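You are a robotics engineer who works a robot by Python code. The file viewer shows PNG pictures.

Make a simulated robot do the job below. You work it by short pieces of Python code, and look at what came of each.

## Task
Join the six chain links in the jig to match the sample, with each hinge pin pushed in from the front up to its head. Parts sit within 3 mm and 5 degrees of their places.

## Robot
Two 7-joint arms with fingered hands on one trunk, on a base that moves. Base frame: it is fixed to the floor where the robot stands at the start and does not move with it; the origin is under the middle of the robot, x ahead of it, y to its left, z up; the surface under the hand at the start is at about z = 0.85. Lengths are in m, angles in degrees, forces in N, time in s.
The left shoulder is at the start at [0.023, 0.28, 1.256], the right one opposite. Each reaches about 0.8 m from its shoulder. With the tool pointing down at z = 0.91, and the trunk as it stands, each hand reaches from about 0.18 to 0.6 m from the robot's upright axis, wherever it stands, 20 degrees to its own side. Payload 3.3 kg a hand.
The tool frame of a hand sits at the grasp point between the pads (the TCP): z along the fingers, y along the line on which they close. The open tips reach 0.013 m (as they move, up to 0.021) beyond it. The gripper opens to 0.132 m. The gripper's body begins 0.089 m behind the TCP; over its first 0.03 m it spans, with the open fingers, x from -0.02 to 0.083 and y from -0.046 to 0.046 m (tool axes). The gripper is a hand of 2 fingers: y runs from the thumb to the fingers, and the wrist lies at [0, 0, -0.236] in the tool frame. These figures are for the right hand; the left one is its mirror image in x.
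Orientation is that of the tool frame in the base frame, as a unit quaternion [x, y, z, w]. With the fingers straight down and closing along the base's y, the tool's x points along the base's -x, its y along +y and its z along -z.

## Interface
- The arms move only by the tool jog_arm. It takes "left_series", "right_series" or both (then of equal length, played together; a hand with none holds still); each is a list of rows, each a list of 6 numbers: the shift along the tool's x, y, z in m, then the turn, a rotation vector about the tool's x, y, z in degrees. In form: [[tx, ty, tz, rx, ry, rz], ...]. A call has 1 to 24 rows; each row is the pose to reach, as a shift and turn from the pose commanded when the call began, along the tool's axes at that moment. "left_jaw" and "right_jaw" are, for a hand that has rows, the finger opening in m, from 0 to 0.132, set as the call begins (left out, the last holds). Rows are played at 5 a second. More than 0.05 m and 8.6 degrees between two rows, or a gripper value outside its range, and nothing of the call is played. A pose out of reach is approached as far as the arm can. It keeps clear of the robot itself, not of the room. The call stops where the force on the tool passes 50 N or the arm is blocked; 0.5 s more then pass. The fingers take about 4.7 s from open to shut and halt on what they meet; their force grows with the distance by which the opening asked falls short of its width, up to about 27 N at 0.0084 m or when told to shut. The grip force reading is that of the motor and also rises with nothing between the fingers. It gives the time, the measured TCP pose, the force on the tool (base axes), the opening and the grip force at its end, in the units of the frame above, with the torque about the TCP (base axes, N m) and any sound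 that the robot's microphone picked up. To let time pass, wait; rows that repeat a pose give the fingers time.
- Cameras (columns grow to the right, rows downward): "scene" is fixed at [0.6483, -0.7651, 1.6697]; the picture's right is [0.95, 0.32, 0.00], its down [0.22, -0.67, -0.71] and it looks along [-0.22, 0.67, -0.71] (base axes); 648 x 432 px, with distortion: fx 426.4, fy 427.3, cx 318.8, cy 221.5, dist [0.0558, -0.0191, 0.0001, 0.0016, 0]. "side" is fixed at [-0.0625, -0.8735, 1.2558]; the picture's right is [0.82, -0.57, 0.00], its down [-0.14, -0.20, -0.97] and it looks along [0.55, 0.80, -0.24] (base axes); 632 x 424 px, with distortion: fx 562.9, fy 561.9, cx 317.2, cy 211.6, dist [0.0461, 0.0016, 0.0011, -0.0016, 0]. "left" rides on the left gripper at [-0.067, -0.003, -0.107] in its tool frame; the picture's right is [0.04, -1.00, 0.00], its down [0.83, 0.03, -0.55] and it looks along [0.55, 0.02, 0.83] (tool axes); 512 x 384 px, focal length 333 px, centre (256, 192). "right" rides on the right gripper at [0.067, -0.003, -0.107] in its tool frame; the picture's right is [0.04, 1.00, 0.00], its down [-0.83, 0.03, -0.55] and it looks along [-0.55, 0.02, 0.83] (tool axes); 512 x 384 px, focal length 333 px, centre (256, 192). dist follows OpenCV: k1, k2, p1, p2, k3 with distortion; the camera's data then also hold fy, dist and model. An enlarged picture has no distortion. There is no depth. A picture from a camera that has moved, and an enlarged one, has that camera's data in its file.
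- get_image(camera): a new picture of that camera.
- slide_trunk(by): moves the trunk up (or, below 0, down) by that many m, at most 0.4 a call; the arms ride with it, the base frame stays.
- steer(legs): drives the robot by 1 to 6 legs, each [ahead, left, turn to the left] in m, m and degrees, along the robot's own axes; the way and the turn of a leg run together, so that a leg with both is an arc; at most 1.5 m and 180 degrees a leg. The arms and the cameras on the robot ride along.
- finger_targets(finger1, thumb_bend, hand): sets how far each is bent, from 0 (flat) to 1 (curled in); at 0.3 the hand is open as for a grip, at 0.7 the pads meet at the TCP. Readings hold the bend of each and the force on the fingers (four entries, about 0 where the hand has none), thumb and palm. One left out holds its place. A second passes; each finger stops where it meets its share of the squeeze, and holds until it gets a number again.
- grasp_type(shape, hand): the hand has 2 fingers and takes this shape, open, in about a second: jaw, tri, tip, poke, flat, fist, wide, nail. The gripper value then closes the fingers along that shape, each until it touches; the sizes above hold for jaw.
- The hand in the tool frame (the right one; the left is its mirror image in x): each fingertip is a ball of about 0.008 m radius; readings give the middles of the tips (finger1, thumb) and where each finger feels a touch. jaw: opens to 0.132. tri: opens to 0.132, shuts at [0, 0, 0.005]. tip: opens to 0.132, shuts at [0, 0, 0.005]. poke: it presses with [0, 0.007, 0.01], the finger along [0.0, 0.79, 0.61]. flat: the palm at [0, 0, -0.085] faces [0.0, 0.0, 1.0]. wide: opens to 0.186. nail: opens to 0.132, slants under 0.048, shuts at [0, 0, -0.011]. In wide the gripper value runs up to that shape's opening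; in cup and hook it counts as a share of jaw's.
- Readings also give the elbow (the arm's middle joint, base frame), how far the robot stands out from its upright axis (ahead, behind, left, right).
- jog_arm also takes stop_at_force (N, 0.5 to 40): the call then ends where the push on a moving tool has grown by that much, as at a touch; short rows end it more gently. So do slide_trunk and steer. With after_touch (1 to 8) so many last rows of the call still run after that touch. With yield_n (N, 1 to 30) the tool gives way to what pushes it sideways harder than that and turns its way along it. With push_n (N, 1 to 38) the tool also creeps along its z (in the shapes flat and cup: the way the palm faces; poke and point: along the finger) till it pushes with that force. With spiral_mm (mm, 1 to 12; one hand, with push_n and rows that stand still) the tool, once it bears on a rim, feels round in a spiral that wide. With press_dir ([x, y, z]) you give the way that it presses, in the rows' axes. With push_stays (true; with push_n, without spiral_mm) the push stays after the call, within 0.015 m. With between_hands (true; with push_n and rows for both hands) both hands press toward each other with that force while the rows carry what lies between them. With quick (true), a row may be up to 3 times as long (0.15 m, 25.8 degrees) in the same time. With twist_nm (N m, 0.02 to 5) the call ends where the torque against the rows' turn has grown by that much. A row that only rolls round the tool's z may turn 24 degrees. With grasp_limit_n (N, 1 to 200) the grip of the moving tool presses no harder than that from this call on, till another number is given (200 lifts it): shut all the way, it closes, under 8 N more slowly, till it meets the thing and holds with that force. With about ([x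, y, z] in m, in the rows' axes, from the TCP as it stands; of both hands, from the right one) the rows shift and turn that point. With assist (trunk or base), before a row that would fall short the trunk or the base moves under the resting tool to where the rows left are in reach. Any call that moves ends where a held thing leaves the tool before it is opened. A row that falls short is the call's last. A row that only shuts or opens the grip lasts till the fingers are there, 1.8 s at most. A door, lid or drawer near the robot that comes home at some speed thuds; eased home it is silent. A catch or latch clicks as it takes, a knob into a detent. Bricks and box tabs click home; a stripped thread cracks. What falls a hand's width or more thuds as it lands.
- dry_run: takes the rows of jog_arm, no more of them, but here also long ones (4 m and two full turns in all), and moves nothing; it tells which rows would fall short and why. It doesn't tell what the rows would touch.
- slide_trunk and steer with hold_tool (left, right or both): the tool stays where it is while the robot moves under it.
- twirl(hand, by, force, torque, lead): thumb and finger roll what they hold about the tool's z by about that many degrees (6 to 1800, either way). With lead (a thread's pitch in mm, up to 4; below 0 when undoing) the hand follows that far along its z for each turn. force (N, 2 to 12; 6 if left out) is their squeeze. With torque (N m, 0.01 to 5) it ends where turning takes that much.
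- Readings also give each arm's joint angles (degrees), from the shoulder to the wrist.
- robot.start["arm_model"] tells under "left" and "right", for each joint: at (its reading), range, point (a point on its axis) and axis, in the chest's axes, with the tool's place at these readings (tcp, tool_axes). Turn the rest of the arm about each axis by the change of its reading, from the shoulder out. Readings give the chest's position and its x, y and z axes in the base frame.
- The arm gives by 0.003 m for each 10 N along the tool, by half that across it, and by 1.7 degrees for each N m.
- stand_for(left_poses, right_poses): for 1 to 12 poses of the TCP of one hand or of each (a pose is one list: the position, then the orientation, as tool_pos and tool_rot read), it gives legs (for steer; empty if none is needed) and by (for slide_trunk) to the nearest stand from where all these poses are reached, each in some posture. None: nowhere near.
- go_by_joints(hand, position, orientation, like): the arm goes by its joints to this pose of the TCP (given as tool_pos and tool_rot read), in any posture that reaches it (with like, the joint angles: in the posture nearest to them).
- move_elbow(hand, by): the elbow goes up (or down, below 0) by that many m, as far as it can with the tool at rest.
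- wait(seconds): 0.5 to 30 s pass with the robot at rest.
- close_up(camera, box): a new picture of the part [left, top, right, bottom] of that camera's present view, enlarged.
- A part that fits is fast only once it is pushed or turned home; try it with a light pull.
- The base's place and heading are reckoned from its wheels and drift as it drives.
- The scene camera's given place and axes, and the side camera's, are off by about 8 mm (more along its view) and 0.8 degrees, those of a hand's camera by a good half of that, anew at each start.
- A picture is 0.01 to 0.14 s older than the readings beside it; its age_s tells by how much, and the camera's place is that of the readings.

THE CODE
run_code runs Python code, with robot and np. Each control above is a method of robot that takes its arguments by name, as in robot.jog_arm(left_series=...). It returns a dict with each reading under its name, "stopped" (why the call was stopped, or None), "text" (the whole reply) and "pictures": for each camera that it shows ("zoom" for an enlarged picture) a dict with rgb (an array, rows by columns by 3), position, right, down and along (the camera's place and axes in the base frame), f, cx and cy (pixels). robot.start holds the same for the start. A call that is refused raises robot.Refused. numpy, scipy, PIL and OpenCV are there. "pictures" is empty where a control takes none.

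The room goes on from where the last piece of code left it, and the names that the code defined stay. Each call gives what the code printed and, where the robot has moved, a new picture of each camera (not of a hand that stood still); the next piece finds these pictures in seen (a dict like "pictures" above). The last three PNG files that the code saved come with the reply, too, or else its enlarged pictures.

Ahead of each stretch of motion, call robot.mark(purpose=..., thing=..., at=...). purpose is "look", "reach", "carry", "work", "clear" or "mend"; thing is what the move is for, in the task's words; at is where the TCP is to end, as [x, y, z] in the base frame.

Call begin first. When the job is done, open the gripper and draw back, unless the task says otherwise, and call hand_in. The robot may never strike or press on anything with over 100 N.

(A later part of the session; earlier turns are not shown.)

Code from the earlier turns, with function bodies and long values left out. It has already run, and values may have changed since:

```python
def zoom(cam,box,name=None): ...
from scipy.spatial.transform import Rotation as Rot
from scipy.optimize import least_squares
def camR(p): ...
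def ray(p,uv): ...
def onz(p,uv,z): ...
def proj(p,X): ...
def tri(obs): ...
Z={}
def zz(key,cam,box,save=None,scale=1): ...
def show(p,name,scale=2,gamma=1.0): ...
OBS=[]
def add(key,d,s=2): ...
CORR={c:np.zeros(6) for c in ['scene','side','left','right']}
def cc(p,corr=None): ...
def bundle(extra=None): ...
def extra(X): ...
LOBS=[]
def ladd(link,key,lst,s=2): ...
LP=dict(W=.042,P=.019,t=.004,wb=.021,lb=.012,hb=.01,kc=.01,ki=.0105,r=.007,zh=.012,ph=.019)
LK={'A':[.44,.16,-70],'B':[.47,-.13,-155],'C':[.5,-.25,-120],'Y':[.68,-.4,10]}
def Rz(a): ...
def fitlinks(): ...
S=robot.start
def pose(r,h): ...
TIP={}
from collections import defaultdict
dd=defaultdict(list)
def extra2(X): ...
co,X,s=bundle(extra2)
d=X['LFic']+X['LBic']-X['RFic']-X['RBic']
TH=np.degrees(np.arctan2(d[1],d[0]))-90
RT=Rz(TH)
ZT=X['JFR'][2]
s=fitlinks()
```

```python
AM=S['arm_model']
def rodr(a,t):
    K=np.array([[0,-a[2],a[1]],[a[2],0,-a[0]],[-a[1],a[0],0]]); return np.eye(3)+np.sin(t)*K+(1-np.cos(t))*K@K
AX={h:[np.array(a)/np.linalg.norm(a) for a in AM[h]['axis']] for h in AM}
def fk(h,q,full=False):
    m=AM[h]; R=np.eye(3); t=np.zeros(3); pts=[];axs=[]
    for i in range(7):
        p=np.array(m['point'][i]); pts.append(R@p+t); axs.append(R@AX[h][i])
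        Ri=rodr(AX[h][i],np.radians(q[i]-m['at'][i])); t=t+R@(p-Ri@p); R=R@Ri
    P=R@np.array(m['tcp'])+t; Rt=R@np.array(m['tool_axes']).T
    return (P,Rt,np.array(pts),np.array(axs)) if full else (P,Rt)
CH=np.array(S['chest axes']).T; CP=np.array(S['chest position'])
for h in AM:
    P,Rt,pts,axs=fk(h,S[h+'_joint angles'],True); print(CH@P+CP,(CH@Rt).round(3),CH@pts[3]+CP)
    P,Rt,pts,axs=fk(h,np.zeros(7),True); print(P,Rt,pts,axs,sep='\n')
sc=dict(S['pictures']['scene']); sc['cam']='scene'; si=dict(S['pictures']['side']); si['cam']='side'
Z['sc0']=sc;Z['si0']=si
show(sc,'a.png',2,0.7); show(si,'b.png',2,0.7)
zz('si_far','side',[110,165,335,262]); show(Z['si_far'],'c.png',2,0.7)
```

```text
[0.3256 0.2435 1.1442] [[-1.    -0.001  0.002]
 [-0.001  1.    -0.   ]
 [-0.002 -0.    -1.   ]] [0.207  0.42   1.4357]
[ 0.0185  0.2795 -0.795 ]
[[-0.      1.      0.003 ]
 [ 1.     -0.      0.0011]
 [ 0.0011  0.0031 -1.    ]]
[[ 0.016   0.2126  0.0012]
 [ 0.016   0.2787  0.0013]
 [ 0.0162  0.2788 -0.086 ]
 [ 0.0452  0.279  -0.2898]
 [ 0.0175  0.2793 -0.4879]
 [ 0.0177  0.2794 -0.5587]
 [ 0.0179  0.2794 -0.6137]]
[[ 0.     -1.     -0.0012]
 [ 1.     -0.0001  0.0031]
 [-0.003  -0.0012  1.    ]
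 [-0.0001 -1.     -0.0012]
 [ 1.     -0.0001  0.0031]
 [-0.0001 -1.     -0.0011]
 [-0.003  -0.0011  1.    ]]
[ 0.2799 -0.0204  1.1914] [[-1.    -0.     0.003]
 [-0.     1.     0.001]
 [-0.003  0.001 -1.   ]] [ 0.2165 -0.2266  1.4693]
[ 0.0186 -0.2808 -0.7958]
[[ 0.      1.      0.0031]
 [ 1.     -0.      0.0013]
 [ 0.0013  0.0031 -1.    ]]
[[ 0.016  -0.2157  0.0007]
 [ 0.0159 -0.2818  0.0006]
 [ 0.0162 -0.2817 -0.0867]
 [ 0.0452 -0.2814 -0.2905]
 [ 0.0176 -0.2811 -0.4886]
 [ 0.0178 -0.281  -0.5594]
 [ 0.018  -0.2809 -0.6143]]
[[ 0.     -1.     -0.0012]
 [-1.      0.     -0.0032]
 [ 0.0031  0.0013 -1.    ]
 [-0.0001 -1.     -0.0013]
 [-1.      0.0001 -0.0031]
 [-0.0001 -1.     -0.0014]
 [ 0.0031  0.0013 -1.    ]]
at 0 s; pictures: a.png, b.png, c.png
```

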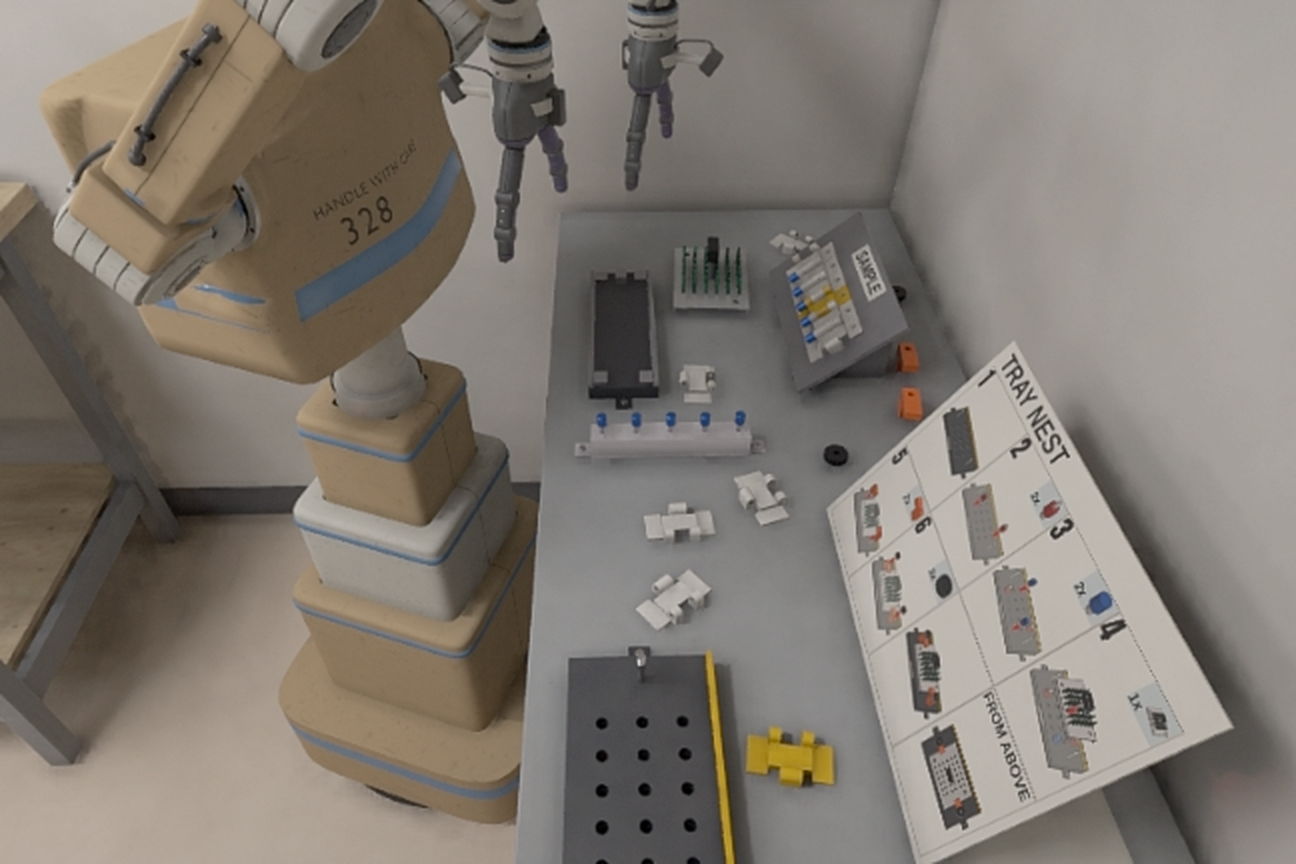

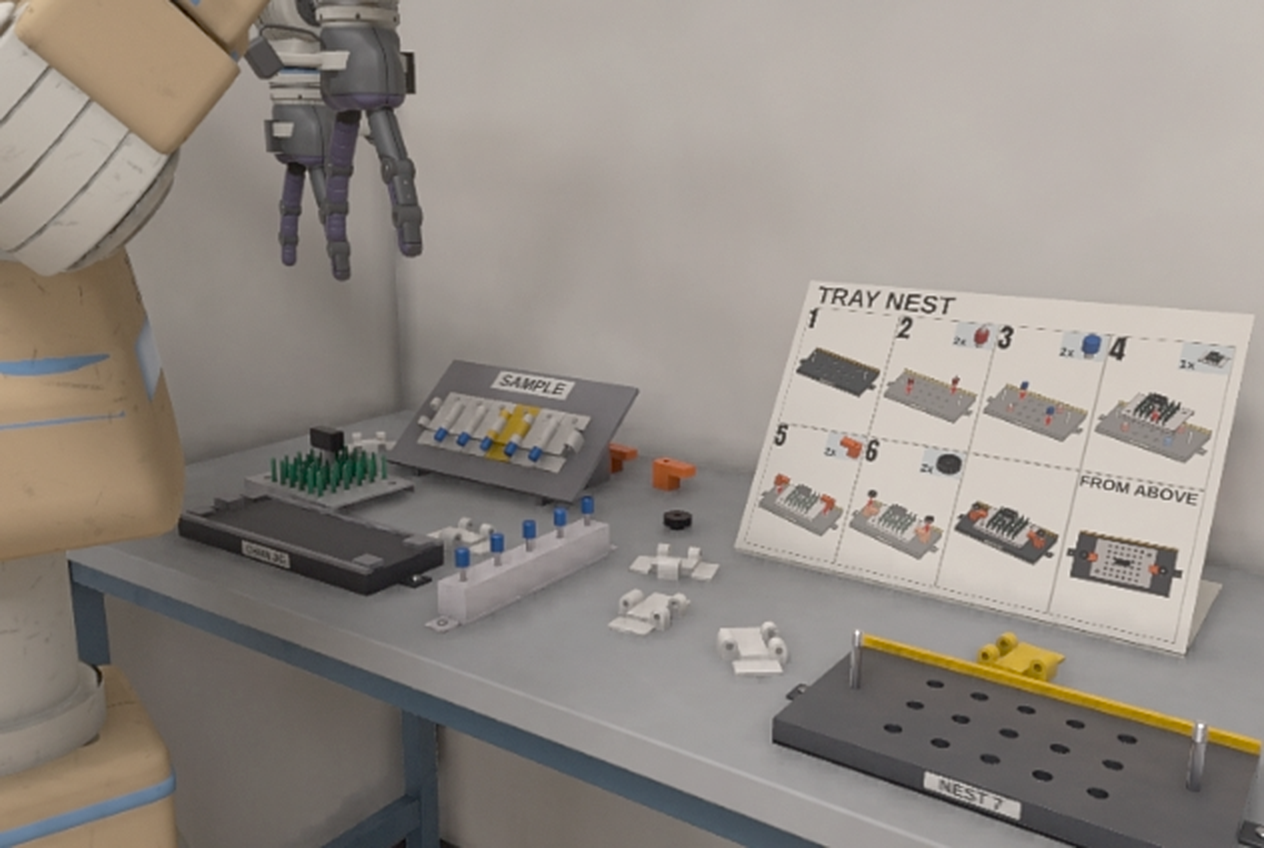

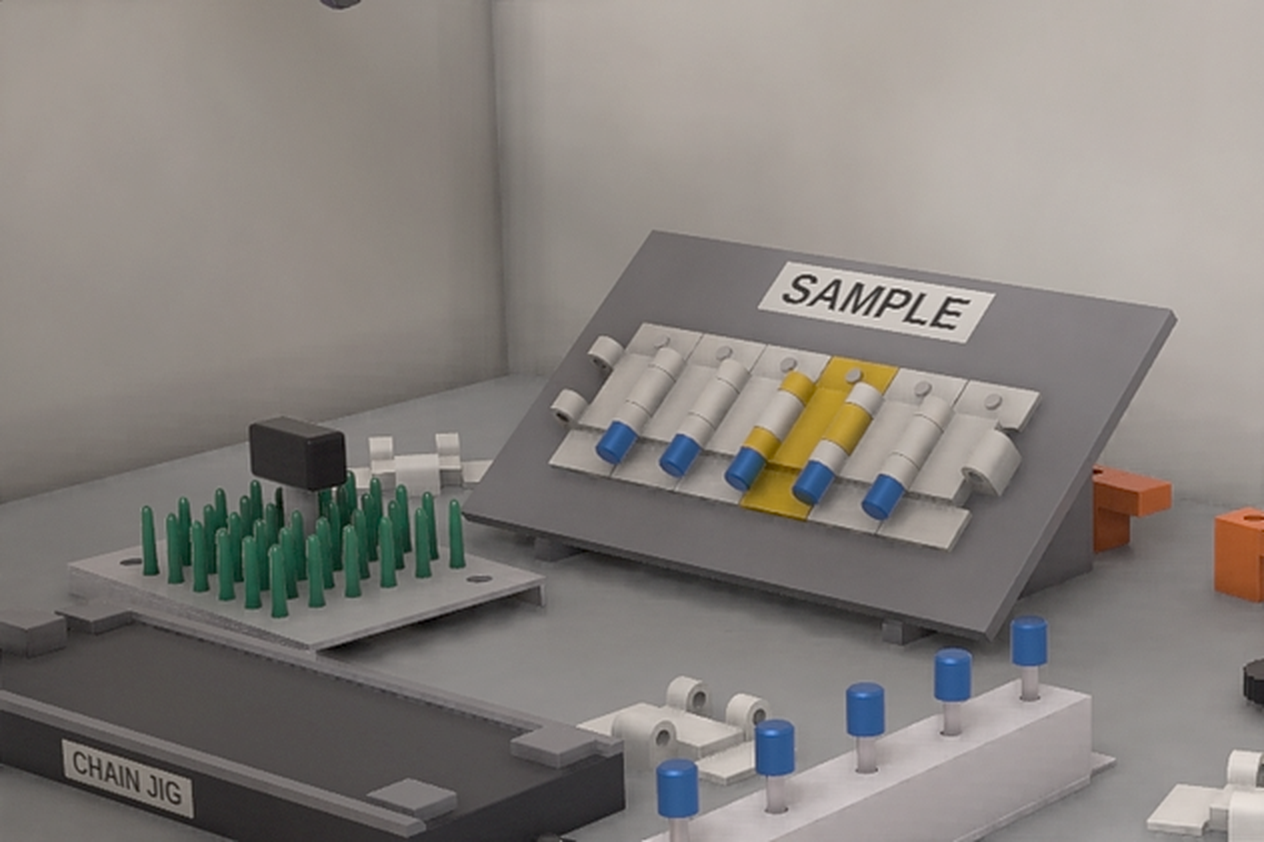

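```python
def T(X): return RT.T@np.array(X)
def Wd(x): return RT@np.array(x)
SC,SI=cc(sc),cc(si)
def t2(a,b): 
    X,e=tri([(SC,np.array(a)/2),(SI,np.array(b)/2)]); return T(X),e
for n,a,b in [('sampleTL',(861,212),(454,360)),('sampleTR',(908,327),(638,388)),('sampleBL',(769,274),(390,456)),('sampleBR',(798,390),(572,498)),('handle',(713,241),(326,431)),
 ('signTL',(1015,342),(811,281)),('signTR',(1233,727),(1253,315)),('signBL',(827,510),(735,550)),('nestpin',(641,655),(857,633)),('yel',(709,652),(866,635))]:
    print(n,t2(a,b))
for n,a in [('tblFL',(560,213)),('tblBL',(890,210)),('tblF',(519,860)),('tray',(674,305)),('tray',(750,306)),('tray',(674,249)),('tray',(743,249))]: print(n,T(onz(SC,np.array(a)/2,ZT)))
for n,a in [('wallfloor',(250,515)),('benchleg',(170,540)),('benchleg2',(70,762)),('base',(500,822))]: print(n,T(onz(SC,np.array(a)/2,0)))
print('leg',T(onz(SI,np.array([70,560])/2,ZT-0.03)))
for l in LK: print(l,T([*LK[l][:2],0]),LK[l][2]-TH)
def Rdown(yaw):  # closing axis (tool y) at base azimuth yaw
    y=np.array([np.cos(np.radians(yaw)),np.sin(np.radians(yaw)),0]); z=np.array([0,0,-1.]); return np.c_[np.cross(y,z),y,z]
def pq(p,R): return list(map(float,p))+list(map(float,Rot.from_matrix(R).as_quat()))
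JU=0.3548; JV1=0.2226; ZJ=0.872
def slot(i): return Wd([JU,JV1-0.0381*(i-0.5),ZJ+0.017])
for f in (0,180):
    print('E',f,robot.stand_for(left_poses=[pq([*LK['E'][:2],ZT+.017],Rdown(LK['E'][2]+f))])['text'])
    print('Y',f,robot.stand_for(right_poses=[pq([*LK['Y'][:2],ZT+.017],Rdown(LK['Y'][2]+f))])['text'])
    print('Y+4',f,robot.stand_for(right_poses=[pq([*LK['Y'][:2],ZT+.017],Rdown(LK['Y'][2]+f)),pq(slot(4),Rdown(TH+f))])['text'])
    print('all',f,robot.stand_for(left_poses=[pq([*LK['E'][:2],ZT+.017],Rdown(LK['E'][2]+f)),pq(slot(1),Rdown(TH+f))],right_poses=[pq([*LK['Y'][:2],ZT+.017],Rdown(LK['Y'][2]+f)),pq(slot(3),Rdown(TH+f))])['text'])
```

```text
sampleTL (array([0.7337, 0.2608, 0.9715]), array([0.0008, 0.0008]))
sampleTR (array([ 0.732 , -0.04  ,  0.9732]), array([0.0007, 0.0007]))
sampleBL (array([0.599 , 0.246 , 0.8702]), array([0.0013, 0.0013]))
sampleBR (array([ 0.6006, -0.0426,  0.8691]), array([0.0004, 0.0004]))
handle (array([0.5046, 0.2533, 0.9244]), array([0.0025, 0.0025]))
signTL (array([ 0.7554, -0.2506,  1.1137]), array([0.0004, 0.0004]))
signTR (array([ 0.7561, -0.6697,  1.1138]), array([0.0007, 0.0007]))
signBL (array([ 0.6055, -0.2505,  0.8515]), array([0.0003, 0.0003]))
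nestpin (array([ 0.3645, -0.4889,  0.9135]), array([0.001, 0.001]))
yel (array([ 0.4366, -0.4661,  0.8789]), array([0.0012, 0.0012]))
tblFL [0.2468 0.4783 0.8504]
tblBL [0.8569 0.4752 0.8504]
tblF [ 0.2497 -0.6535  0.8504]
tray [0.4403 0.1889 0.8504]
tray [0.5625 0.1835 0.8504]
tray [0.45   0.3538 0.8504]
tray [0.5706 0.3511 0.8504]
wallfloor [-0.5799  0.4953  0.    ]
benchleg [-0.748   0.4203  0.    ]
benchleg2 [-0.7405 -0.1338 -0.    ]
base [ 0.1127 -0.2814  0.    ]
leg [0.2429 0.3526 0.8204]
A [ 0.462  -0.0085  0.    ] -93.00905345581623
B [ 0.4192 -0.272   0.    ] -176.09484093305662
C [ 0.4059 -0.3803  0.    ] -140.59997844273192
Y [ 0.5077 -0.5686  0.    ] -9.25753995544826
D [ 0.5252 -0.2288  0.    ] -71.75482637938241
E [0.6609 0.3529 0.    ] -40.34567957072485
E 0 legs: [[0.075, 0.075, 0.0]]
by: -0.1
Y 0 legs: [[0.15, 0.0, 0.0], [0.0, 0.0, 15.0]]
by: -0.1
Y+4 0 legs: [[0.0, -0.075, 0.0], [0.0, 0.0, 60.0]]
by: -0.2
all 0 legs: None
by: None
E 180 legs: [[0.075, 0.075, 0.0]]
by: -0.1
Y 180 legs: [[0.15, 0.0, 0.0], [0.0, 0.0, 15.0]]
by: -0.1
Y+4 180 legs: [[0.075, 0.0, 0.0], [0.0, 0.0, 60.0]]
by: 0.0
all 180 legs: None
by: None
at 0 s; pictures: scene, side
```

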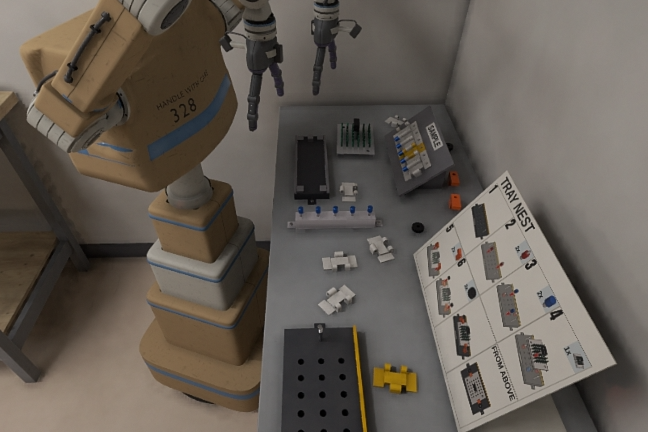

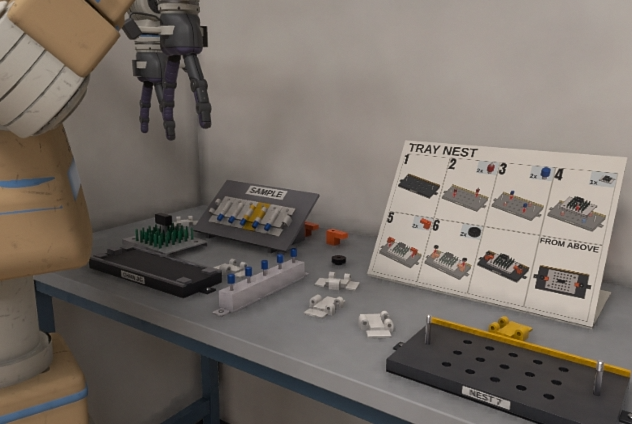

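```python
LO={h:np.array(AM[h]['range'])[:,0] for h in AM}; HI={h:np.array(AM[h]['range'])[:,1] for h in AM}
def rotlog(R):
    c=np.clip((np.trace(R)-1)/2,-1,1); a=np.arccos(c); w=np.array([R[2,1]-R[1,2],R[0,2]-R[2,0],R[1,0]-R[0,1]])
    n=np.linalg.norm(w); return w*a/n if n>1e-9 else w*0
def ik(h,P,R,q0,it=80,mg=3):
    q=np.array(q0,float)
    for i in range(it):
        p,Rt,pts,axs=fk(h,q,True)
        e=np.r_[P-p,0.3*rotlog(R@Rt.T)]
        if np.linalg.norm(e)<3e-4: return q,True
        J=np.r_[np.cross(axs,p-pts).T,0.3*axs.T]
        for _ in range(3):
            dq=J.T@np.linalg.solve(J@J.T+2e-4*np.eye(6),e)
            bad=((q<=LO[h]+mg)&(dq<0))|((q>=HI[h]-mg)&(dq>0))
            if not bad.any(): break
            J=J*(~bad)
        dq=np.degrees(dq); m=np.abs(dq).max()
        if m>20: dq*=20/m
        q=np.clip(q+dq,LO[h]+mg,HI[h]-mg)
    return q,False
def tochest(st,P,R):  # st=(u,v,heading in table frame,dz)
    Rb=Rz(st[2]+TH); o=Wd([st[0],st[1],st[3]])+Rb@(CP-np.array([0.0021,-0.0003,0])); C=Rb@CH
    return C.T@(P-o),C.T@R
# chest outline from the pictures
for n,a,b in [('chest FR bottom',(318,380),(75,545)),('col top',(404,440),(30,790))]: print(n,tri([(SC,np.array(a)/2),(SI,np.array(b)/2)]))
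import time
t0=time.time()
def test(h,st,P,R,n=12):
    Pc,Rc=tochest(st,P,R); out=[]
    rng=np.random.default_rng(0)
    for k in range(n):
        q0=S[h+'_joint angles'] if k==0 else rng.uniform(LO[h],HI[h])
        q,ok=ik(h,Pc,Rc,q0)
        if ok: out.append(q)
    return out
def lgrasp(l,f=0,yoff=0.019):
    x,y,a=LK[l]; return np.array([x,y,ZT+.0165])+Rz(a)@[0,yoff,0],Rdown(a+f)
def sgrasp(i,f=0,yoff=0.019): return slot(i)+Wd([0,yoff,0]),Rdown(TH+f)
def wd(h,st,P,R):
    Pc,Rc=tochest(st,P,R); w=Pc-0.236*Rc[:,2]; return np.linalg.norm(w-np.array(AM[h]['point'][1]))
for st in [(0,0,-TH,0),(0.1,-0.05,0,-0.1),(0.1,-0.08,0,-0.05),(0.09,0,-10,-0.05),(0.09,-0.1,15,-0.05),(0.07,-0.15,25,-0.05)]:
    print(st,'L',{l:round(wd('left',st,*lgrasp(l)),3) for l in 'EADB'},[round(wd('left',st,*sgrasp(i)),3) for i in (1,2,3)])
    print('     R',{l:round(wd('right',st,*lgrasp(l)),3) for l in 'ADBCY'},[round(wd('right',st,*sgrasp(i)),3) for i in (1,2,3,4,5,6)])
```

```text
chest FR bottom (array([ 0.0452, -0.1533,  1.0128]), array([0.0128, 0.0128]))
col top (array([ 0.0226, -0.0044,  0.7776]), array([0.0197, 0.0197]))
(0, 0, np.float64(-20.282081240328253), 0) L {'E': np.float64(0.588), 'A': np.float64(0.476), 'D': np.float64(0.659), 'B': np.float64(0.644)} [np.float64(0.274), np.float64(0.281), np.float64(0.293)]
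     R {'A': np.float64(0.635), 'D': np.float64(0.641), 'B': np.float64(0.522), 'C': np.float64(0.534), 'Y': np.float64(0.669)} [np.float64(0.669), np.float64(0.641), np.float64(0.615), np.float64(0.59), np.float64(0.566), np.float64(0.544)]
(0.1, -0.05, 0, -0.1) L {'E': np.float64(0.572), 'A': np.float64(0.436), 'D': np.float64(0.622), 'B': np.float64(0.603)} [np.float64(0.236), np.float64(0.241), np.float64(0.251)]
     R {'A': np.float64(0.485), 'D': np.float64(0.439), 'B': np.float64(0.307), 'C': np.float64(0.309), 'Y': np.float64(0.451)} [np.float64(0.601), np.float64(0.567), np.float64(0.532), np.float64(0.498), np.float64(0.465), np.float64(0.433)]
(0.1, -0.08, 0, -0.05) L {'E': np.float64(0.587), 'A': np.float64(0.429), 'D': np.float64(0.607), 'B': np.float64(0.585)} [np.float64(0.249), np.float64(0.248), np.float64(0.254)]
     R {'A': np.float64(0.513), 'D': np.float64(0.456), 'B': np.float64(0.325), 'C': np.float64(0.317), 'Y': np.float64(0.446)} [np.float64(0.634), np.float64(0.599), np.float64(0.564), np.float64(0.53), np.float64(0.497), np.float64(0.464)]
(0.09, 0, -10, -0.05) L {'E': np.float64(0.533), 'A': np.float64(0.44), 'D': np.float64(0.635), 'B': np.float64(0.63)} [np.float64(0.218), np.float64(0.23), np.float64(0.247)]
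     R {'A': np.float64(0.509), 'D': np.float64(0.496), 'B': np.float64(0.374), 'C': np.float64(0.388), 'Y': np.float64(0.534)} [np.float64(0.587), np.float64(0.555), np.float64(0.524), np.float64(0.493), np.float64(0.464), np.float64(0.436)]
(0.09, -0.1, 15, -0.05) L {'E': np.float64(0.672), 'A': np.float64(0.492), 'D': np.float64(0.652), 'B': np.float64(0.613)} [np.float64(0.331), np.float64(0.328), np.float64(0.329)]
     R {'A': np.float64(0.476), 'D': np.float64(0.401), 'B': np.float64(0.27), 'C': np.float64(0.259), 'Y': np.float64(0.39)} [np.float64(0.618), np.float64(0.582), np.float64(0.546), np.float64(0.511), np.float64(0.476), np.float64(0.441)]
(0.07, -0.15, 25, -0.05) L {'E': np.float64(0.755), 'A': np.float64(0.535), 'D': np.float64(0.672), 'B': np.float64(0.613)} [np.float64(0.408), np.float64(0.399), np.float64(0.394)]
     R {'A': np.float64(0.484), 'D': np.float64(0.392), 'B': np.float64(0.259), 'C': np.float64(0.235), 'Y': np.float64(0.356)} [np.float64(0.641), np.float64(0.604), np.float64(0.567), np.float64(0.531), np.float64(0.495), np.float64(0.459)]
at 0 s; pictures: none, as the robot has not moved
```

```python
def fromchest(st,P):
    Rb=Rz(st[2]+TH); o=Wd([st[0],st[1],st[3]])+Rb@(CP-np.array([0.0021,-0.0003,0])); return T(Rb@CH@P+o)
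def rep(h,st,name,P,R,n=30):
    qs=test(h,st,P,R,n)
    es=[fromchest(st,fk(h,q,True)[2][3]) for q in qs]
    print(name,len(qs))
    if not qs: return
    print('    near',qs[0].round(0),es[0].round(3))
    o=np.argsort([e[2] for e in es])
    for i in sorted(set([o[0],o[len(o)//2],o[-1]]),key=lambda i:es[i][2]): print('        ',qs[i].round(0),es[i].round(3))
for st in [(0,0,-TH,0),(0.095,0,-10,-0.05)]:
    print('=====',st)
    for l in 'AE': rep('left',st,l,*lgrasp(l,180))
    for i in (1,2): rep('left',st,i,*sgrasp(i,180))
    if st[0]>0:
        for l in 'BCDY': rep('right',st,l,*lgrasp(l,180))
        for i in (3,6): rep('right',st,i,*sgrasp(i,180))
print(robot.dry_run(left_series=[[0,0,0.2,0,0,0]])['text'])
```

```text
===== (0, 0, np.float64(-20.282081240328253), 0)
A 0
E 0
1 0
2 0
===== (0.095, 0, -10, -0.05)
A 0
E 0
1 0
2 0
B 0
C 0
D 0
Y 0
3 0
6 0
every row is in reach
left fingertips at the last pose, as now bent (base frame): [[0.327, 0.318, 0.938], [0.327, 0.169, 0.938]]
at 0 s; pictures: scene, side
```

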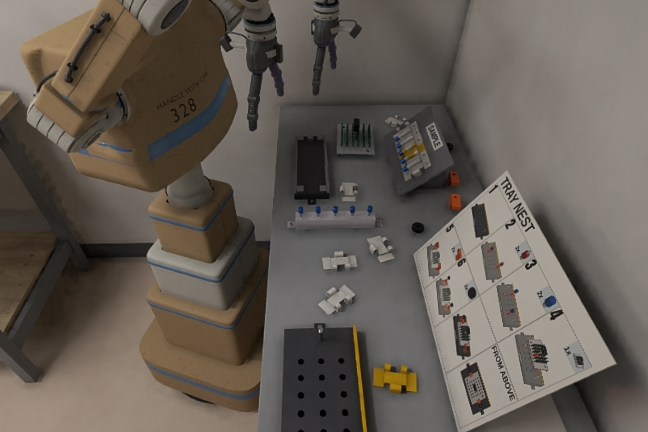

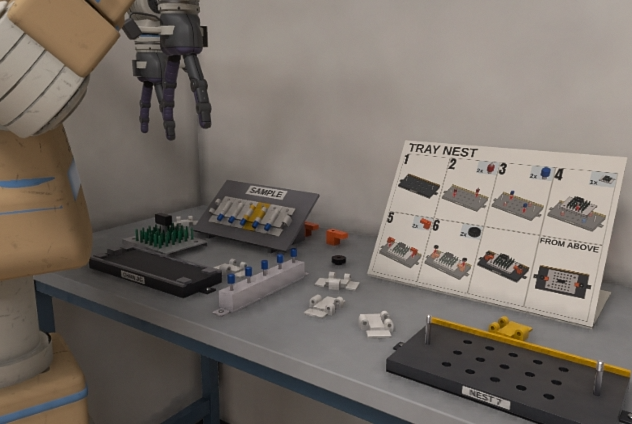

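```python
def rotlog(R):
    w=np.array([R[2,1]-R[1,2],R[0,2]-R[2,0],R[1,0]-R[0,1]]); n=np.linalg.norm(w); a=np.arctan2(n/2,(np.trace(R)-1)/2)
    return w*a/n if n>1e-9 else w*0
for st in [(0,0,-TH,0),(0.095,0,-10,-0.05)]:
    print('=====',st)
    for l in 'AE': rep('left',st,l,*lgrasp(l,180))
    for i in (1,2): rep('left',st,i,*sgrasp(i,180))
    if st[0]>0:
        for l in 'BCDY': rep('right',st,l,*lgrasp(l,180))
        for i in (3,6): rep('right',st,i,*sgrasp(i,180))
```

```text
===== (0, 0, np.float64(-20.282081240328253), 0)
A 8
    near [  94.    5. -122.   65.  -61.   15.  -99.] [0.391 0.155 1.256]
         [  35.  -13.    0.   74.  -31. -112.  143.] [0.267 0.13  1.04 ]
         [  82.    8.  -94.   56.  -80.   -4. -114.] [0.391 0.165 1.209]
         [  94.    5. -122.   65.  -61.   15.  -99.] [0.391 0.155 1.256]
E 0
1 13
    near [ 100.   56. -122.  133.  -69.  -12.    3.] [0.367 0.406 1.271]
         [  84.   59. -100.  132.  -81.  -13.    2.] [0.359 0.418 1.232]
         [-61. 138.  26. 133. -43. -11.   5.] [0.378 0.355 1.343]
         [-58. 144.  18. 133. -35. -10.   5.] [0.379 0.333 1.36 ]
2 2
    near [  99.   47. -120.  131.  -68.  -11.   10.] [0.387 0.365 1.273]
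         [  99.   47. -120.  131.  -68.  -11.   10.] [0.387 0.365 1.273]
         [ 114.   37. -144.  131.  -48.   -9.   12.] [0.39  0.327 1.331]
===== (0.095, 0, -10, -0.05)
A 3
    near [ 101.   -4. -116.   82.  -65.   14.  -86.] [0.437 0.176 1.247]
         [ 91.  -2. -99.  77. -81.   2. -94.] [0.443 0.185 1.204]
         [  92.   -2. -100.   77.  -80.    3.  -94.] [0.443 0.185 1.206]
         [ 101.   -4. -116.   82.  -65.   14.  -86.] [0.437 0.176 1.247]
E 5
    near [  59.   20.   23.   39.  -48. -103.  168.] [0.423 0.337 1.086]
         [  53.   17.   11.   52.    5. -106.  126.] [0.411 0.318 1.057]
         [  54.   17.   19.   50.  -22. -105.  146.] [0.414 0.323 1.063]
         [  59.   20.   23.   39.  -48. -103.  168.] [0.423 0.337 1.086]
1 0
2 0
B 3
    near [  97.   30. -108.  104.  -75.    2.  149.] [ 0.306 -0.447  1.226]
         [  93.   31. -101.  103.  -80.   -1.  148.] [ 0.305 -0.45   1.21 ]
         [  97.   30. -108.  104.  -75.    2.  149.] [ 0.306 -0.447  1.226]
         [ 114.   21. -137.  108.  -47.   11.  158.] [ 0.313 -0.409  1.3  ]
C 7
    near [  99.   45. -111.   99.  -74.    3.   95.] [ 0.256 -0.502  1.228]
         [  92.   46. -100.   98.  -81.   -1.   92.] [ 0.254 -0.505  1.205]
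         [ 117.   35. -144.  103.  -48.   13.  104.] [ 0.271 -0.47   1.295]
         [117. -16. 144. 104.  40.  15. 138.] [ 0.34  -0.263  1.311]
D 3
    near [ 101.   -2. -130.   58.  -60.   29.   36.] [ 0.357 -0.299  1.24 ]
         [  91.   -0. -104.   45.  -80.   10.   18.] [ 0.358 -0.301  1.201]
         [ 101.   -2. -130.   58.  -60.   29.   36.] [ 0.357 -0.299  1.24 ]
         [ 106.   -5. -144.   65.  -42.   36.   49.] [ 0.354 -0.289  1.263]
Y 6
    near [  57.   20.   22.   42.  -41. -103. -169.] [ 0.285 -0.427  1.08 ]
         [  53.   17.   13.   51.   -1. -105.  159.] [ 0.283 -0.411  1.059]
         [  53.   17.   17.   50.  -13. -105.  168.] [ 0.283 -0.414  1.061]
         [  57.   20.   22.   42.  -41. -103. -169.] [ 0.285 -0.427  1.08 ]
3 0
6 0
at 0 s; pictures: none, as the robot has not moved
```

```python
def vR(ax,a):
    c,s=np.cos(a),np.sin(a); o=np.ones_like(a); z=np.zeros_like(a)
    M={'x':[o,z,z,z,c,-s,z,s,c],'y':[c,z,s,z,o,z,-s,z,c],'z':[c,-s,z,s,c,z,z,z,o]}[ax]
    return np.stack(M,-1).reshape(a.shape+(3,3))
R0t=np.array([[0,1,0],[1,0,0],[0,0,-1.]])
def aik(h,P,R,mg=2,step=3):
    sg=1 if h=='left' else -1
    Sh=np.array([0.016,0.2787 if sg>0 else -0.2818,0.001]); z=R[:,2]
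    w=P-0.2363*z-Sh; D=np.linalg.norm(w); wn=w/D
    q5=np.radians(np.arange(-84+mg,84.1-mg,step))
    e=np.array([0.0283,0,-0.291]); f=np.array([-0.0283,0,-0.198])+vR('x',sg*q5)@np.array([0,0,-0.0708])
    # e . Ry(-q4) f = k
    k=(D*D-e@e-(f*f).sum(1))/2
    a=e[0]*f[:,0]+e[2]*f[:,2]; b=-e[0]*f[:,2]+e[2]*f[:,0]
    c=k/np.hypot(a,b); ok=np.abs(c)<=1
    q4=np.arctan2(b,a)+np.arccos(np.clip(c,-1,1))
    R4=vR('y',-q4); R45=R4@vR('x',sg*q5)
    wl=(e+np.einsum('nij,nj->ni',R4,f))/D; a6=R45[:,:,1]
    ca=(a6*wl).sum(1); b1=a6-ca[:,None]*wl; sa=np.linalg.norm(b1,axis=1); b1/=sa[:,None]
    Fl=np.stack([wl,b1,np.cross(wl,b1)],-1)
    cz=z@wn; g1=z-cz*wn; sz=np.linalg.norm(g1); g1/=sz; g2=np.cross(wn,g1)
    cp=-ca*cz/(sa*sz); ok&=np.abs(cp)<=1; cp=np.clip(cp,-1,1)
    Q=[];E=[]
    for s1 in(1,-1):
        bw=cp[:,None]*g1+s1*np.sqrt(1-cp*cp)[:,None]*g2; W_=np.broadcast_to(wn,bw.shape)
        R3=np.stack([W_,bw,np.cross(W_,bw)],-1)@Fl.transpose(0,2,1)
        M=(R3@R45).transpose(0,2,1)@R@R0t.T
        q6=-np.arctan2(M[:,0,2],M[:,2,2]); q7=sg*np.arctan2(M[:,1,0],M[:,1,1])
        be=np.arcsin(np.clip(-R3[:,1,2],-1,1)); al=np.arctan2(R3[:,0,2],R3[:,2,2]); ga=np.arctan2(R3[:,1,0],R3[:,1,1])
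        for br in(0,1):
            A_,B_,G_=(al,be,ga) if br==0 else (al+np.pi,np.pi-be,ga+np.pi)
            q=np.degrees(np.stack([-A_,sg*B_,sg*G_,q4,q5,q6,q7],-1)); q=(q+180)%360-180
            good=ok&(q>=LO[h]+mg-1e-6).all(1)&(q<=HI[h]-mg+1e-6).all(1)
            Q.append(q[good]);E.append((R3@e+Sh)[good])
    return np.concatenate(Q),np.concatenate(E)
def fam(Q): return np.where(Q[:,1]>100,'X',np.where(Q[:,2]<-60,'U',np.where(Q[:,2]>100,'I','D')))
def rep(h,st,name,P,R):
    Q,E=aik(h,*tochest(st,P,R)); F=fam(Q)
    print(h,name,{f:int((F==f).sum()) for f in set(F.tolist())})
    for f in 'UD':
        idx=np.where(F==f)[0]
        if len(idx):
            for i in (idx[0],idx[-1]): print('      ',f,Q[i].round(0),fromchest(st,E[i]).round(3))
def nU(h,st,P,R,f='U'):
    Q,E=aik(h,*tochest(st,P,R)); return int((fam(Q)==f).sum())
print(aik('left',*fk('left',[100,56,-122,133,-70,-12,3]))[0][:8].round(1))
# map: tool down, U family, in robot frame
for dz in (0.05,-0.02,-0.09):
    print('dz',dz,' cols y=-0.2..0.7')
    for x in np.arange(0.6,0.1,-0.05):
        row=''
        for y in np.arange(-0.2,0.71,0.05):
            Q,E=aik('left',*tochest((0,0,-TH,dz),np.array([x,y,0.88]),Rdown(160))); F=fam(Q)
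            row+='%2d/%-2d '%((F=='U').sum(),(F=='D').sum())
        print('%.2f'%x,row)
```

```text
[[  84.8   59.3 -100.7  132.7  -82.   -12.8    2.4]
 [  89.    58.8 -106.4  132.8  -79.   -12.6    2.5]
 [  93.    58.1 -111.9  132.8  -76.   -12.4    2.7]
 [  96.8   57.1 -117.2  132.9  -73.   -12.2    2.8]
 [ 100.4   56.  -122.2  133.   -70.   -11.9    3. ]
 [ 103.6   54.7 -126.9  133.1  -67.   -11.8    3.1]
 [ 106.6   53.3 -131.4  133.1  -64.   -11.6    3.3]
 [ 109.3   51.8 -135.5  133.2  -61.   -11.4    3.4]]
dz 0.05  cols y=-0.2..0.7
0.60  0/0   0/0   0/0   0/0   0/0   0/0   0/0   0/0   0/0   0/0   0/0   0/0   0/0   0/0   0/0   0/0   0/0   0/0   0/0  
0.55  0/0   0/0   0/0   0/0   0/0   0/0   0/0   0/0   0/0   0/0   0/0   0/0   0/0   0/0   0/0   0/0   0/0   0/0   0/0  
0.50  0/0   0/0   0/0   0/0   0/0   0/0   0/17  4/31  8/37 11/41 11/42  9/40  6/34  0/26  0/10  0/0   0/0   0/0   0/0  
0.45  0/0   0/0   0/0   0/0   0/0   6/25 15/42 15/46 15/45 15/43 15/43 14/49 14/48 13/51 10/42  1/31  0/0   0/0   0/0  
0.40  0/0   0/0   0/0   0/0   0/3  16/37 16/32 16/19 16/9  15/10 15/14 14/20 14/30 14/40 13/49 12/52  6/38  0/0   0/0  
0.35  0/0   0/0   0/0   0/0  13/23 17/18 17/3  16/0  16/0  15/0  14/0  14/0  13/2  13/1  12/29 12/50 12/52  6/40  0/0  
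0.30  0/0   0/0   0/0   0/5  12/19 18/0  17/0  17/0  16/0  15/0  14/0  13/0  13/1  11/2  10/3   9/26  9/51 11/54  4/34 
0.25  0/0   0/0   0/0   8/12 11/0  17/0  18/0  17/0  15/0  14/0  13/0  12/0  12/0   8/3   5/5   5/5   5/31  6/60 10/49 
0.20  0/0   0/0   0/0   4/5   7/0  13/0  18/0  16/0  14/0  13/0  12/0  12/0   9/2   3/6   0/12  2/11  3/12  0/51  6/61 
0.15  0/0   0/0   0/0   0/0   2/0   8/0  13/0  16/0  22/0   0/0   0/0  11/17  5/5   2/11  5/6   1/4   2/5   7/30  3/69 
dz -0.02  cols y=-0.2..0.7
0.60  0/0   0/0   0/0   0/0   0/0   0/0   0/0   0/0   0/0   0/0   0/0   0/0   0/0   0/0   0/0   0/0   0/0   0/0   0/0  
0.55  0/0   0/0   0/0   0/0   0/0   0/0   0/0   0/8   0/18  0/22  0/23  0/21  0/18  0/0   0/0   0/0   0/0   0/0   0/0  
0.50  0/0   0/0   0/0   0/0   0/0   0/12  5/32 11/42 13/45 13/18 12/19 12/46 10/46  5/39  0/30  0/0   0/0   0/0   0/0  
0.45  0/0   0/0   0/0   0/0   0/0  15/20 15/0  15/0  15/0  14/0  13/0  12/1  12/1  11/0  10/37  4/40  0/26  0/0   0/0  
0.40  0/0   0/0   0/0   0/0  11/0  18/0  17/0  16/0  15/0  14/0  13/0  12/0  11/1  11/1  10/1  10/0   7/47  0/31  0/0  
0.35  0/0   0/0   0/0   0/0  14/0  19/0  18/0  17/0  16/0  14/0  13/0  12/0  10/1   9/1   9/1   8/0   8/0   8/50  0/28 
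0.30  0/0   0/0   0/0   0/0  14/0  21/0  20/0  18/0  16/0  14/0  12/0  11/0   9/0   8/0   7/0   6/0   6/0   7/0   4/48 
0.25  0/0   0/0   0/0   0/0  13/0  19/0  22/0  19/0  16/0  14/0  12/0   9/0   7/0   5/0   3/4   2/5   2/6   3/4   6/24 
0.20  0/0   0/0   0/0   0/0   9/0  16/0  20/0  20/0   0/0   0/0   0/0   0/0   5/0   0/6   4/2   5/1   6/0   5/3   1/8  
0.15  0/0   0/0   0/0   0/0   0/0  10/0  15/0   0/0   0/0   0/0   0/0   0/0   0/0   4/0   0/0   0/0   0/0   0/0   5/0  
dz -0.09  cols y=-0.2..0.7
0.60  0/0   0/0   0/0   0/0   0/0   0/0   0/0   0/0   0/0   0/0   0/0   0/0   0/0   0/0   0/0   0/0   0/0   0/0   0/0  
0.55  0/0   0/0   0/0   0/0   0/0   0/0   0/1   0/20  0/27  0/31  0/31  0/29  0/24  0/14  0/0   0/0   0/0   0/0   0/0  
0.50  0/0   0/0   0/0   0/0   0/0   0/2   9/1  13/0  12/0  12/0  11/0  10/0   8/0   5/2   0/35  0/22  0/0   0/0   0/0  
0.45  0/0   0/0   0/0   0/0   0/0  16/0  16/0  15/0  14/0  13/0  12/0  11/0   9/0   8/0   7/0   4/1   0/35  0/0   0/0  
0.40  0/0   0/0   0/0   0/0  14/0  19/0  18/0  17/0  15/0  14/0  12/0  10/0   9/0   8/0   7/0   6/0   5/0   0/39  0/0  
0.35  0/0   0/0   0/0   0/0  17/0  22/0  20/0  18/0  16/0  14/0  12/0  10/0   8/0   6/0   5/1   4/0   4/0   4/0   0/36 
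0.30  0/0   0/0   0/0   2/0  18/0  24/0  22/0  20/0  17/0  14/0  11/0   9/0   6/0   4/1   2/1   1/2   1/1   2/0   3/0  
0.25  0/0   0/0   0/0   0/0  17/0  23/0  25/0  22/0  18/0   0/0   0/0   7/0   4/1   0/2   0/4   0/4   0/4   0/3   1/0  
0.20  0/0   0/0   0/0   0/0  15/0  21/0  25/0   0/0   0/0   0/0   0/0   0/0   0/0   0/4   0/4   0/4   0/5   0/4   0/4  
0.15  0/0   0/0   0/0   0/0   6/0  18/0   0/0   0/0   0/0   0/0   0/0   0/0   0/0   0/0   0/6   0/7   0/7   0/7   0/6
at 0 s; pictures: none, as the robot has not moved
```

```python
def tilt(PR,a):
    # f=180 grasps: tool x = link -y ... lean the wrist toward link -y by a degrees
    P,R=PR; R2=R@Rot.from_euler('y',-a,degrees=True).as_matrix(); return P+0.005*R[:,2]-0.005*R2[:,2],R2
P,R=tilt(sgrasp(1,180),20); print(T(R[:,2]),T(R[:,0]))
for dz in (0,-0.04):
  st=(0,0,-TH,dz)
  for a in (0,15,25,35):
    print(dz,a,[nU('left',st,*tilt(g,a)) for g in (lgrasp('E',180),lgrasp('A',180),sgrasp(1,180),sgrasp(2,180),sgrasp(2.5,180))])
res=[]
t0=time.time()
for u in (-0.12,-0.08,-0.04,0,0.04):
  for v in (-0.25,-0.2,-0.15,-0.1,-0.05):
    for hd in (10,20,30,40,50,60):
      for dz in (0,):
        st=(u,v,hd,dz); sc_=[]
        for l,i in (('B',3),('Y',4),('C',5),('D',6)):
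            best=max((min(nU('right',st,*tilt(lgrasp(l,180),a)),nU('right',st,*tilt(sgrasp(i,180),a))),-a) for a in (0,20))
            sc_.append(best)
        res.append((min(b[0] for b in sc_),st,sc_))
for r_ in sorted(res,reverse=True)[:25]: print(r_)
print(time.time()-t0)
```

```text
[ 0.      0.342  -0.9397] [-0.     -0.9397 -0.342 ]
0 0 [0, 15, 11, 12, 13]
0 15 [0, 15, 9, 11, 11]
0 25 [7, 22, 8, 9, 10]
0 35 [4, 34, 6, 7, 7]
-0.04 0 [0, 15, 9, 12, 13]
-0.04 15 [0, 15, 9, 11, 12]
-0.04 25 [6, 21, 8, 10, 11]
-0.04 35 [6, 33, 7, 8, 8]
(6, (0.04, -0.1, 20, 0), [(9, -20), (7, -20), (6, -20), (16, -20)])
(5, (0.04, -0.05, 20, 0), [(5, -20), (12, -20), (5, 0), (15, -20)])
(5, (0, -0.05, 30, 0), [(9, 0), (8, -20), (5, 0), (12, 0)])
(5, (0, -0.15, 30, 0), [(9, -20), (7, -20), (5, -20), (15, -20)])
(5, (-0.04, -0.05, 30, 0), [(9, 0), (7, 0), (5, -20), (12, 0)])
(5, (-0.08, -0.1, 40, 0), [(6, 0), (10, -20), (5, 0), (12, 0)])
(4, (0, -0.05, 40, 0), [(4, 0), (17, -20), (4, -20), (9, 0)])
(4, (0, -0.1, 30, 0), [(8, -20), (5, -20), (4, -20), (14, -20)])
(4, (-0.12, -0.1, 40, 0), [(4, -20), (9, -20), (4, -20), (12, 0)])
(3, (-0.04, -0.15, 40, 0), [(7, -20), (6, 0), (3, 0), (12, 0)])
(3, (-0.08, -0.05, 30, 0), [(5, -20), (3, 0), (6, -20), (12, 0)])
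(2, (0.04, -0.05, 30, 0), [(7, 0), (17, -20), (2, -20), (12, 0)])
(2, (-0.04, -0.05, 20, 0), [(3, -20), (2, -20), (10, 0), (14, -20)])
(2, (-0.04, -0.1, 40, 0), [(6, 0), (14, -20), (2, -20), (11, 0)])
(1, (0, -0.05, 10, 0), [(2, -20), (1, -20), (9, -20), (15, -20)])
(1, (-0.04, -0.05, 40, 0), [(1, 0), (21, -20), (5, -20), (10, 0)])
(1, (-0.08, -0.05, 40, 0), [(1, 0), (5, 0), (5, -20), (11, 0)])
(1, (-0.08, -0.1, 30, 0), [(1, -20), (6, -20), (7, 0), (13, 0)])
(1, (-0.08, -0.15, 50, 0), [(1, 0), (11, -20), (1, -20), (10, 0)])
(1, (-0.12, -0.05, 40, 0), [(5, -20), (1, 0), (6, 0), (11, 0)])
(0, (0.04, -0.05, 60, 0), [(0, 0), (3, 0), (0, 0), (0, 0)])
(0, (0.04, -0.05, 50, 0), [(0, 0), (0, 0), (0, 0), (5, 0)])
(0, (0.04, -0.05, 40, 0), [(6, 0), (10, -20), (0, 0), (9, 0)])
(0, (0.04, -0.05, 10, 0), [(0, 0), (11, -20), (8, -20), (16, -20)])
(0, (0.04, -0.1, 60, 0), [(0, 0), (4, 0), (0, 0), (0, 0)])
1.0596017837524414
at 0 s; pictures: none, as the robot has not moved
```

```python
res=[]
for u in np.arange(-0.08,0.06,0.02):
  for v in np.arange(-0.12,0.02,0.02):
    for hd in (15,20,25,30,35,40):
      for dz in (0,0.04,0.08):
        st=(round(u,2),round(v,2),hd,dz)
        sc_=[nU('right',st,*lgrasp(l,180)) for l in 'BYCD']+[nU('right',st,*sgrasp(i,180)) for i in (3,6)]
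        res.append((min(sc_),tuple(map(float,st)),sc_))
for r_ in sorted(res,reverse=True)[:14]: print(r_)
def Rpin(h,al,pd,side):
    # pd: pin direction (head->tip); side: unit vector, perpendicular to pd, toward which the wrist leans
    a=np.radians(al); z=np.cos(a)*pd-np.sin(a)*side; c=np.sin(a)*pd+np.cos(a)*side   # c: camera side
    x=c if h=='right' else -c
    return np.c_[x,np.cross(z,x),z]
UP=np.array([0,0,1.]); Uv=Wd([1,0,0]); Vv=Wd([0,1,0])
def pick_pin(h,k,al,az): return X['p%d'%k]-[0,0,0.005],Rpin(h,al,-UP,Rz(az)@Uv)
def ins_pin(h,k,al,du=0): return Wd([0.28+du,JV1-0.0381*k,0.886]),Rpin(h,al,Uv,UP)
def chestclear(st,P,R):
    Pc,Rc=tochest(st,P,R); d=9
    for s_ in (0.1,0.17,0.236,0.28):
        p=Pc-s_*Rc[:,2]; q=np.clip(p,[-.15,-.2,-.29],[.14,.2,.3]); d=min(d,np.linalg.norm(p-q))
    return d
def nUc(h,st,PR,f='U'): return nU(h,st,*PR,f=f) if chestclear(st,*PR)>0.09 else 0
for h in('right','left'):
 for fm in 'UD':
  res=[]
  for u in (-0.25,-0.2,-0.15,-0.1,-0.05):
   for v in (-0.3,-0.22,-0.15,-0.1,-0.05):
    for hd in (-30,-15,0,15,30,45):
      for dz in (0,0.1):
        st=(u,v,hd,dz); al=50
        si_=[nUc(h,st,ins_pin(h,k,al),fm) for k in (1,5)]
        if min(si_)==0: continue
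        b=max((min(nUc(h,st,pick_pin(h,k,al,az),fm) for k in (1,5)),az) for az in range(-180,180,30))
        res.append((min(min(si_),b[0]),st,si_,b))
  print(h,fm)
  for r_ in sorted(res,reverse=True)[:12]: print('  ',r_)
```

```text
(6, (-0.02, 0.0, 30.0, 0.04), [6, 9, 6, 13, 16, 16])
(6, (-0.02, -0.08, 35.0, 0.0), [8, 8, 6, 12, 15, 17])
(6, (-0.04, -0.04, 35.0, 0.04), [6, 6, 6, 13, 15, 16])
(6, (-0.08, -0.08, 40.0, 0.04), [7, 8, 6, 13, 9, 16])
(5, (0.06, -0.02, 25.0, 0.0), [8, 5, 5, 12, 8, 21])
(5, (0.06, -0.04, 30.0, 0.04), [8, 8, 5, 13, 9, 19])
(5, (0.06, -0.06, 35.0, 0.08), [8, 8, 5, 13, 10, 17])
(5, (0.04, -0.04, 35.0, 0.08), [5, 7, 5, 12, 16, 17])
(5, (0.04, -0.04, 30.0, 0.04), [8, 7, 5, 13, 11, 18])
(5, (0.04, -0.06, 35.0, 0.08), [8, 8, 5, 13, 12, 17])
(5, (0.04, -0.08, 40.0, 0.08), [7, 7, 5, 12, 15, 17])
(5, (0.02, 0.0, 25.0, 0.0), [7, 5, 6, 12, 15, 19])
(5, (0.02, -0.06, 30.0, 0.0), [9, 7, 6, 12, 5, 19])
(5, (0.02, -0.08, 40.0, 0.08), [7, 9, 5, 12, 15, 17])
right U
   (10, (-0.25, -0.05, 45, 0.1), [20, 38], (10, 150))
   (8, (-0.1, -0.1, 45, 0.1), [11, 32], (8, -90))
   (8, (-0.15, -0.1, 45, 0.1), [11, 36], (8, -90))
   (7, (-0.15, -0.05, 45, 0.1), [38, 30], (7, -120))
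   (7, (-0.15, -0.05, 30, 0), [22, 13], (7, -90))
   (7, (-0.2, -0.05, 45, 0.1), [32, 32], (7, 150))
   (7, (-0.2, -0.05, 30, 0), [21, 29], (7, -150))
   (6, (-0.25, -0.05, 30, 0), [6, 34], (9, 150))
   (5, (-0.15, -0.1, 45, 0), [20, 5], (6, -90))
   (5, (-0.25, -0.05, 45, 0), [26, 25], (5, -120))
   (4, (-0.2, -0.05, 45, 0), [25, 4], (7, -90))
   (4, (-0.2, -0.1, 45, 0), [18, 8], (4, -90))
right D
   (20, (-0.25, -0.1, 45, 0), [27, 20], (49, -120))
   (18, (-0.25, -0.05, 45, 0), [24, 18], (39, -150))
   (12, (-0.2, -0.1, 45, 0), [18, 12], (38, -150))
   (10, (-0.25, -0.05, 45, 0.1), [10, 22], (33, 150))
   (9, (-0.2, -0.05, 45, 0), [25, 9], (48, -150))
   (4, (-0.25, -0.05, 30, 0), [4, 19], (26, -120))
   (3, (-0.2, -0.05, 45, 0.1), [3, 20], (46, -120))
left U
   (9, (-0.1, -0.22, 15, 0), [9, 12], (9, 150))
   (6, (-0.05, -0.3, 30, 0), [6, 11], (10, 150))
   (6, (-0.15, -0.22, 0, 0), [6, 11], (11, -180))
   (5, (-0.1, -0.3, 15, 0), [5, 12], (13, 150))
   (5, (-0.15, -0.15, 0, 0), [9, 28], (5, 150))
   (5, (-0.2, -0.1, -15, 0), [7, 27], (5, 150))
   (5, (-0.2, -0.3, 0, 0), [5, 9], (5, -180))
   (4, (-0.2, -0.15, -15, 0), [4, 18], (10, -180))
   (4, (-0.2, -0.3, -15, 0), [4, 4], (15, -150))
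   (4, (-0.25, -0.05, -30, 0), [4, 22], (4, 150))
   (3, (-0.05, -0.22, -30, 0.1), [3, 15], (11, 120))
   (3, (-0.25, -0.15, -30, 0.1), [3, 8], (9, -180))
left D
   (33, (-0.25, -0.3, -30, 0), [41, 39], (33, 150))
   (28, (-0.05, -0.3, -15, 0.1), [30, 34], (28, 120))
   (28, (-0.1, -0.22, -30, 0.1), [28, 29], (32, 120))
   (26, (-0.2, -0.22, -30, 0), [35, 36], (26, 150))
   (25, (-0.1, -0.3, -15, 0.1), [37, 28], (25, 120))
   (25, (-0.15, -0.22, -30, 0.1), [27, 25], (30, 120))
   (25, (-0.25, -0.22, -30, 0), [39, 70], (25, 120))
   (24, (-0.05, -0.22, -30, 0.1), [24, 28], (35, 120))
   (24, (-0.2, -0.3, -30, 0.1), [24, 28], (24, -150))
   (23, (-0.1, -0.3, -15, 0), [35, 29], (23, 120))
   (23, (-0.15, -0.3, -30, 0.1), [23, 38], (42, 120))
   (22, (-0.15, -0.22, -15, 0), [28, 55], (22, 120))
at 0 s; pictures: none, as the robot has not moved
```

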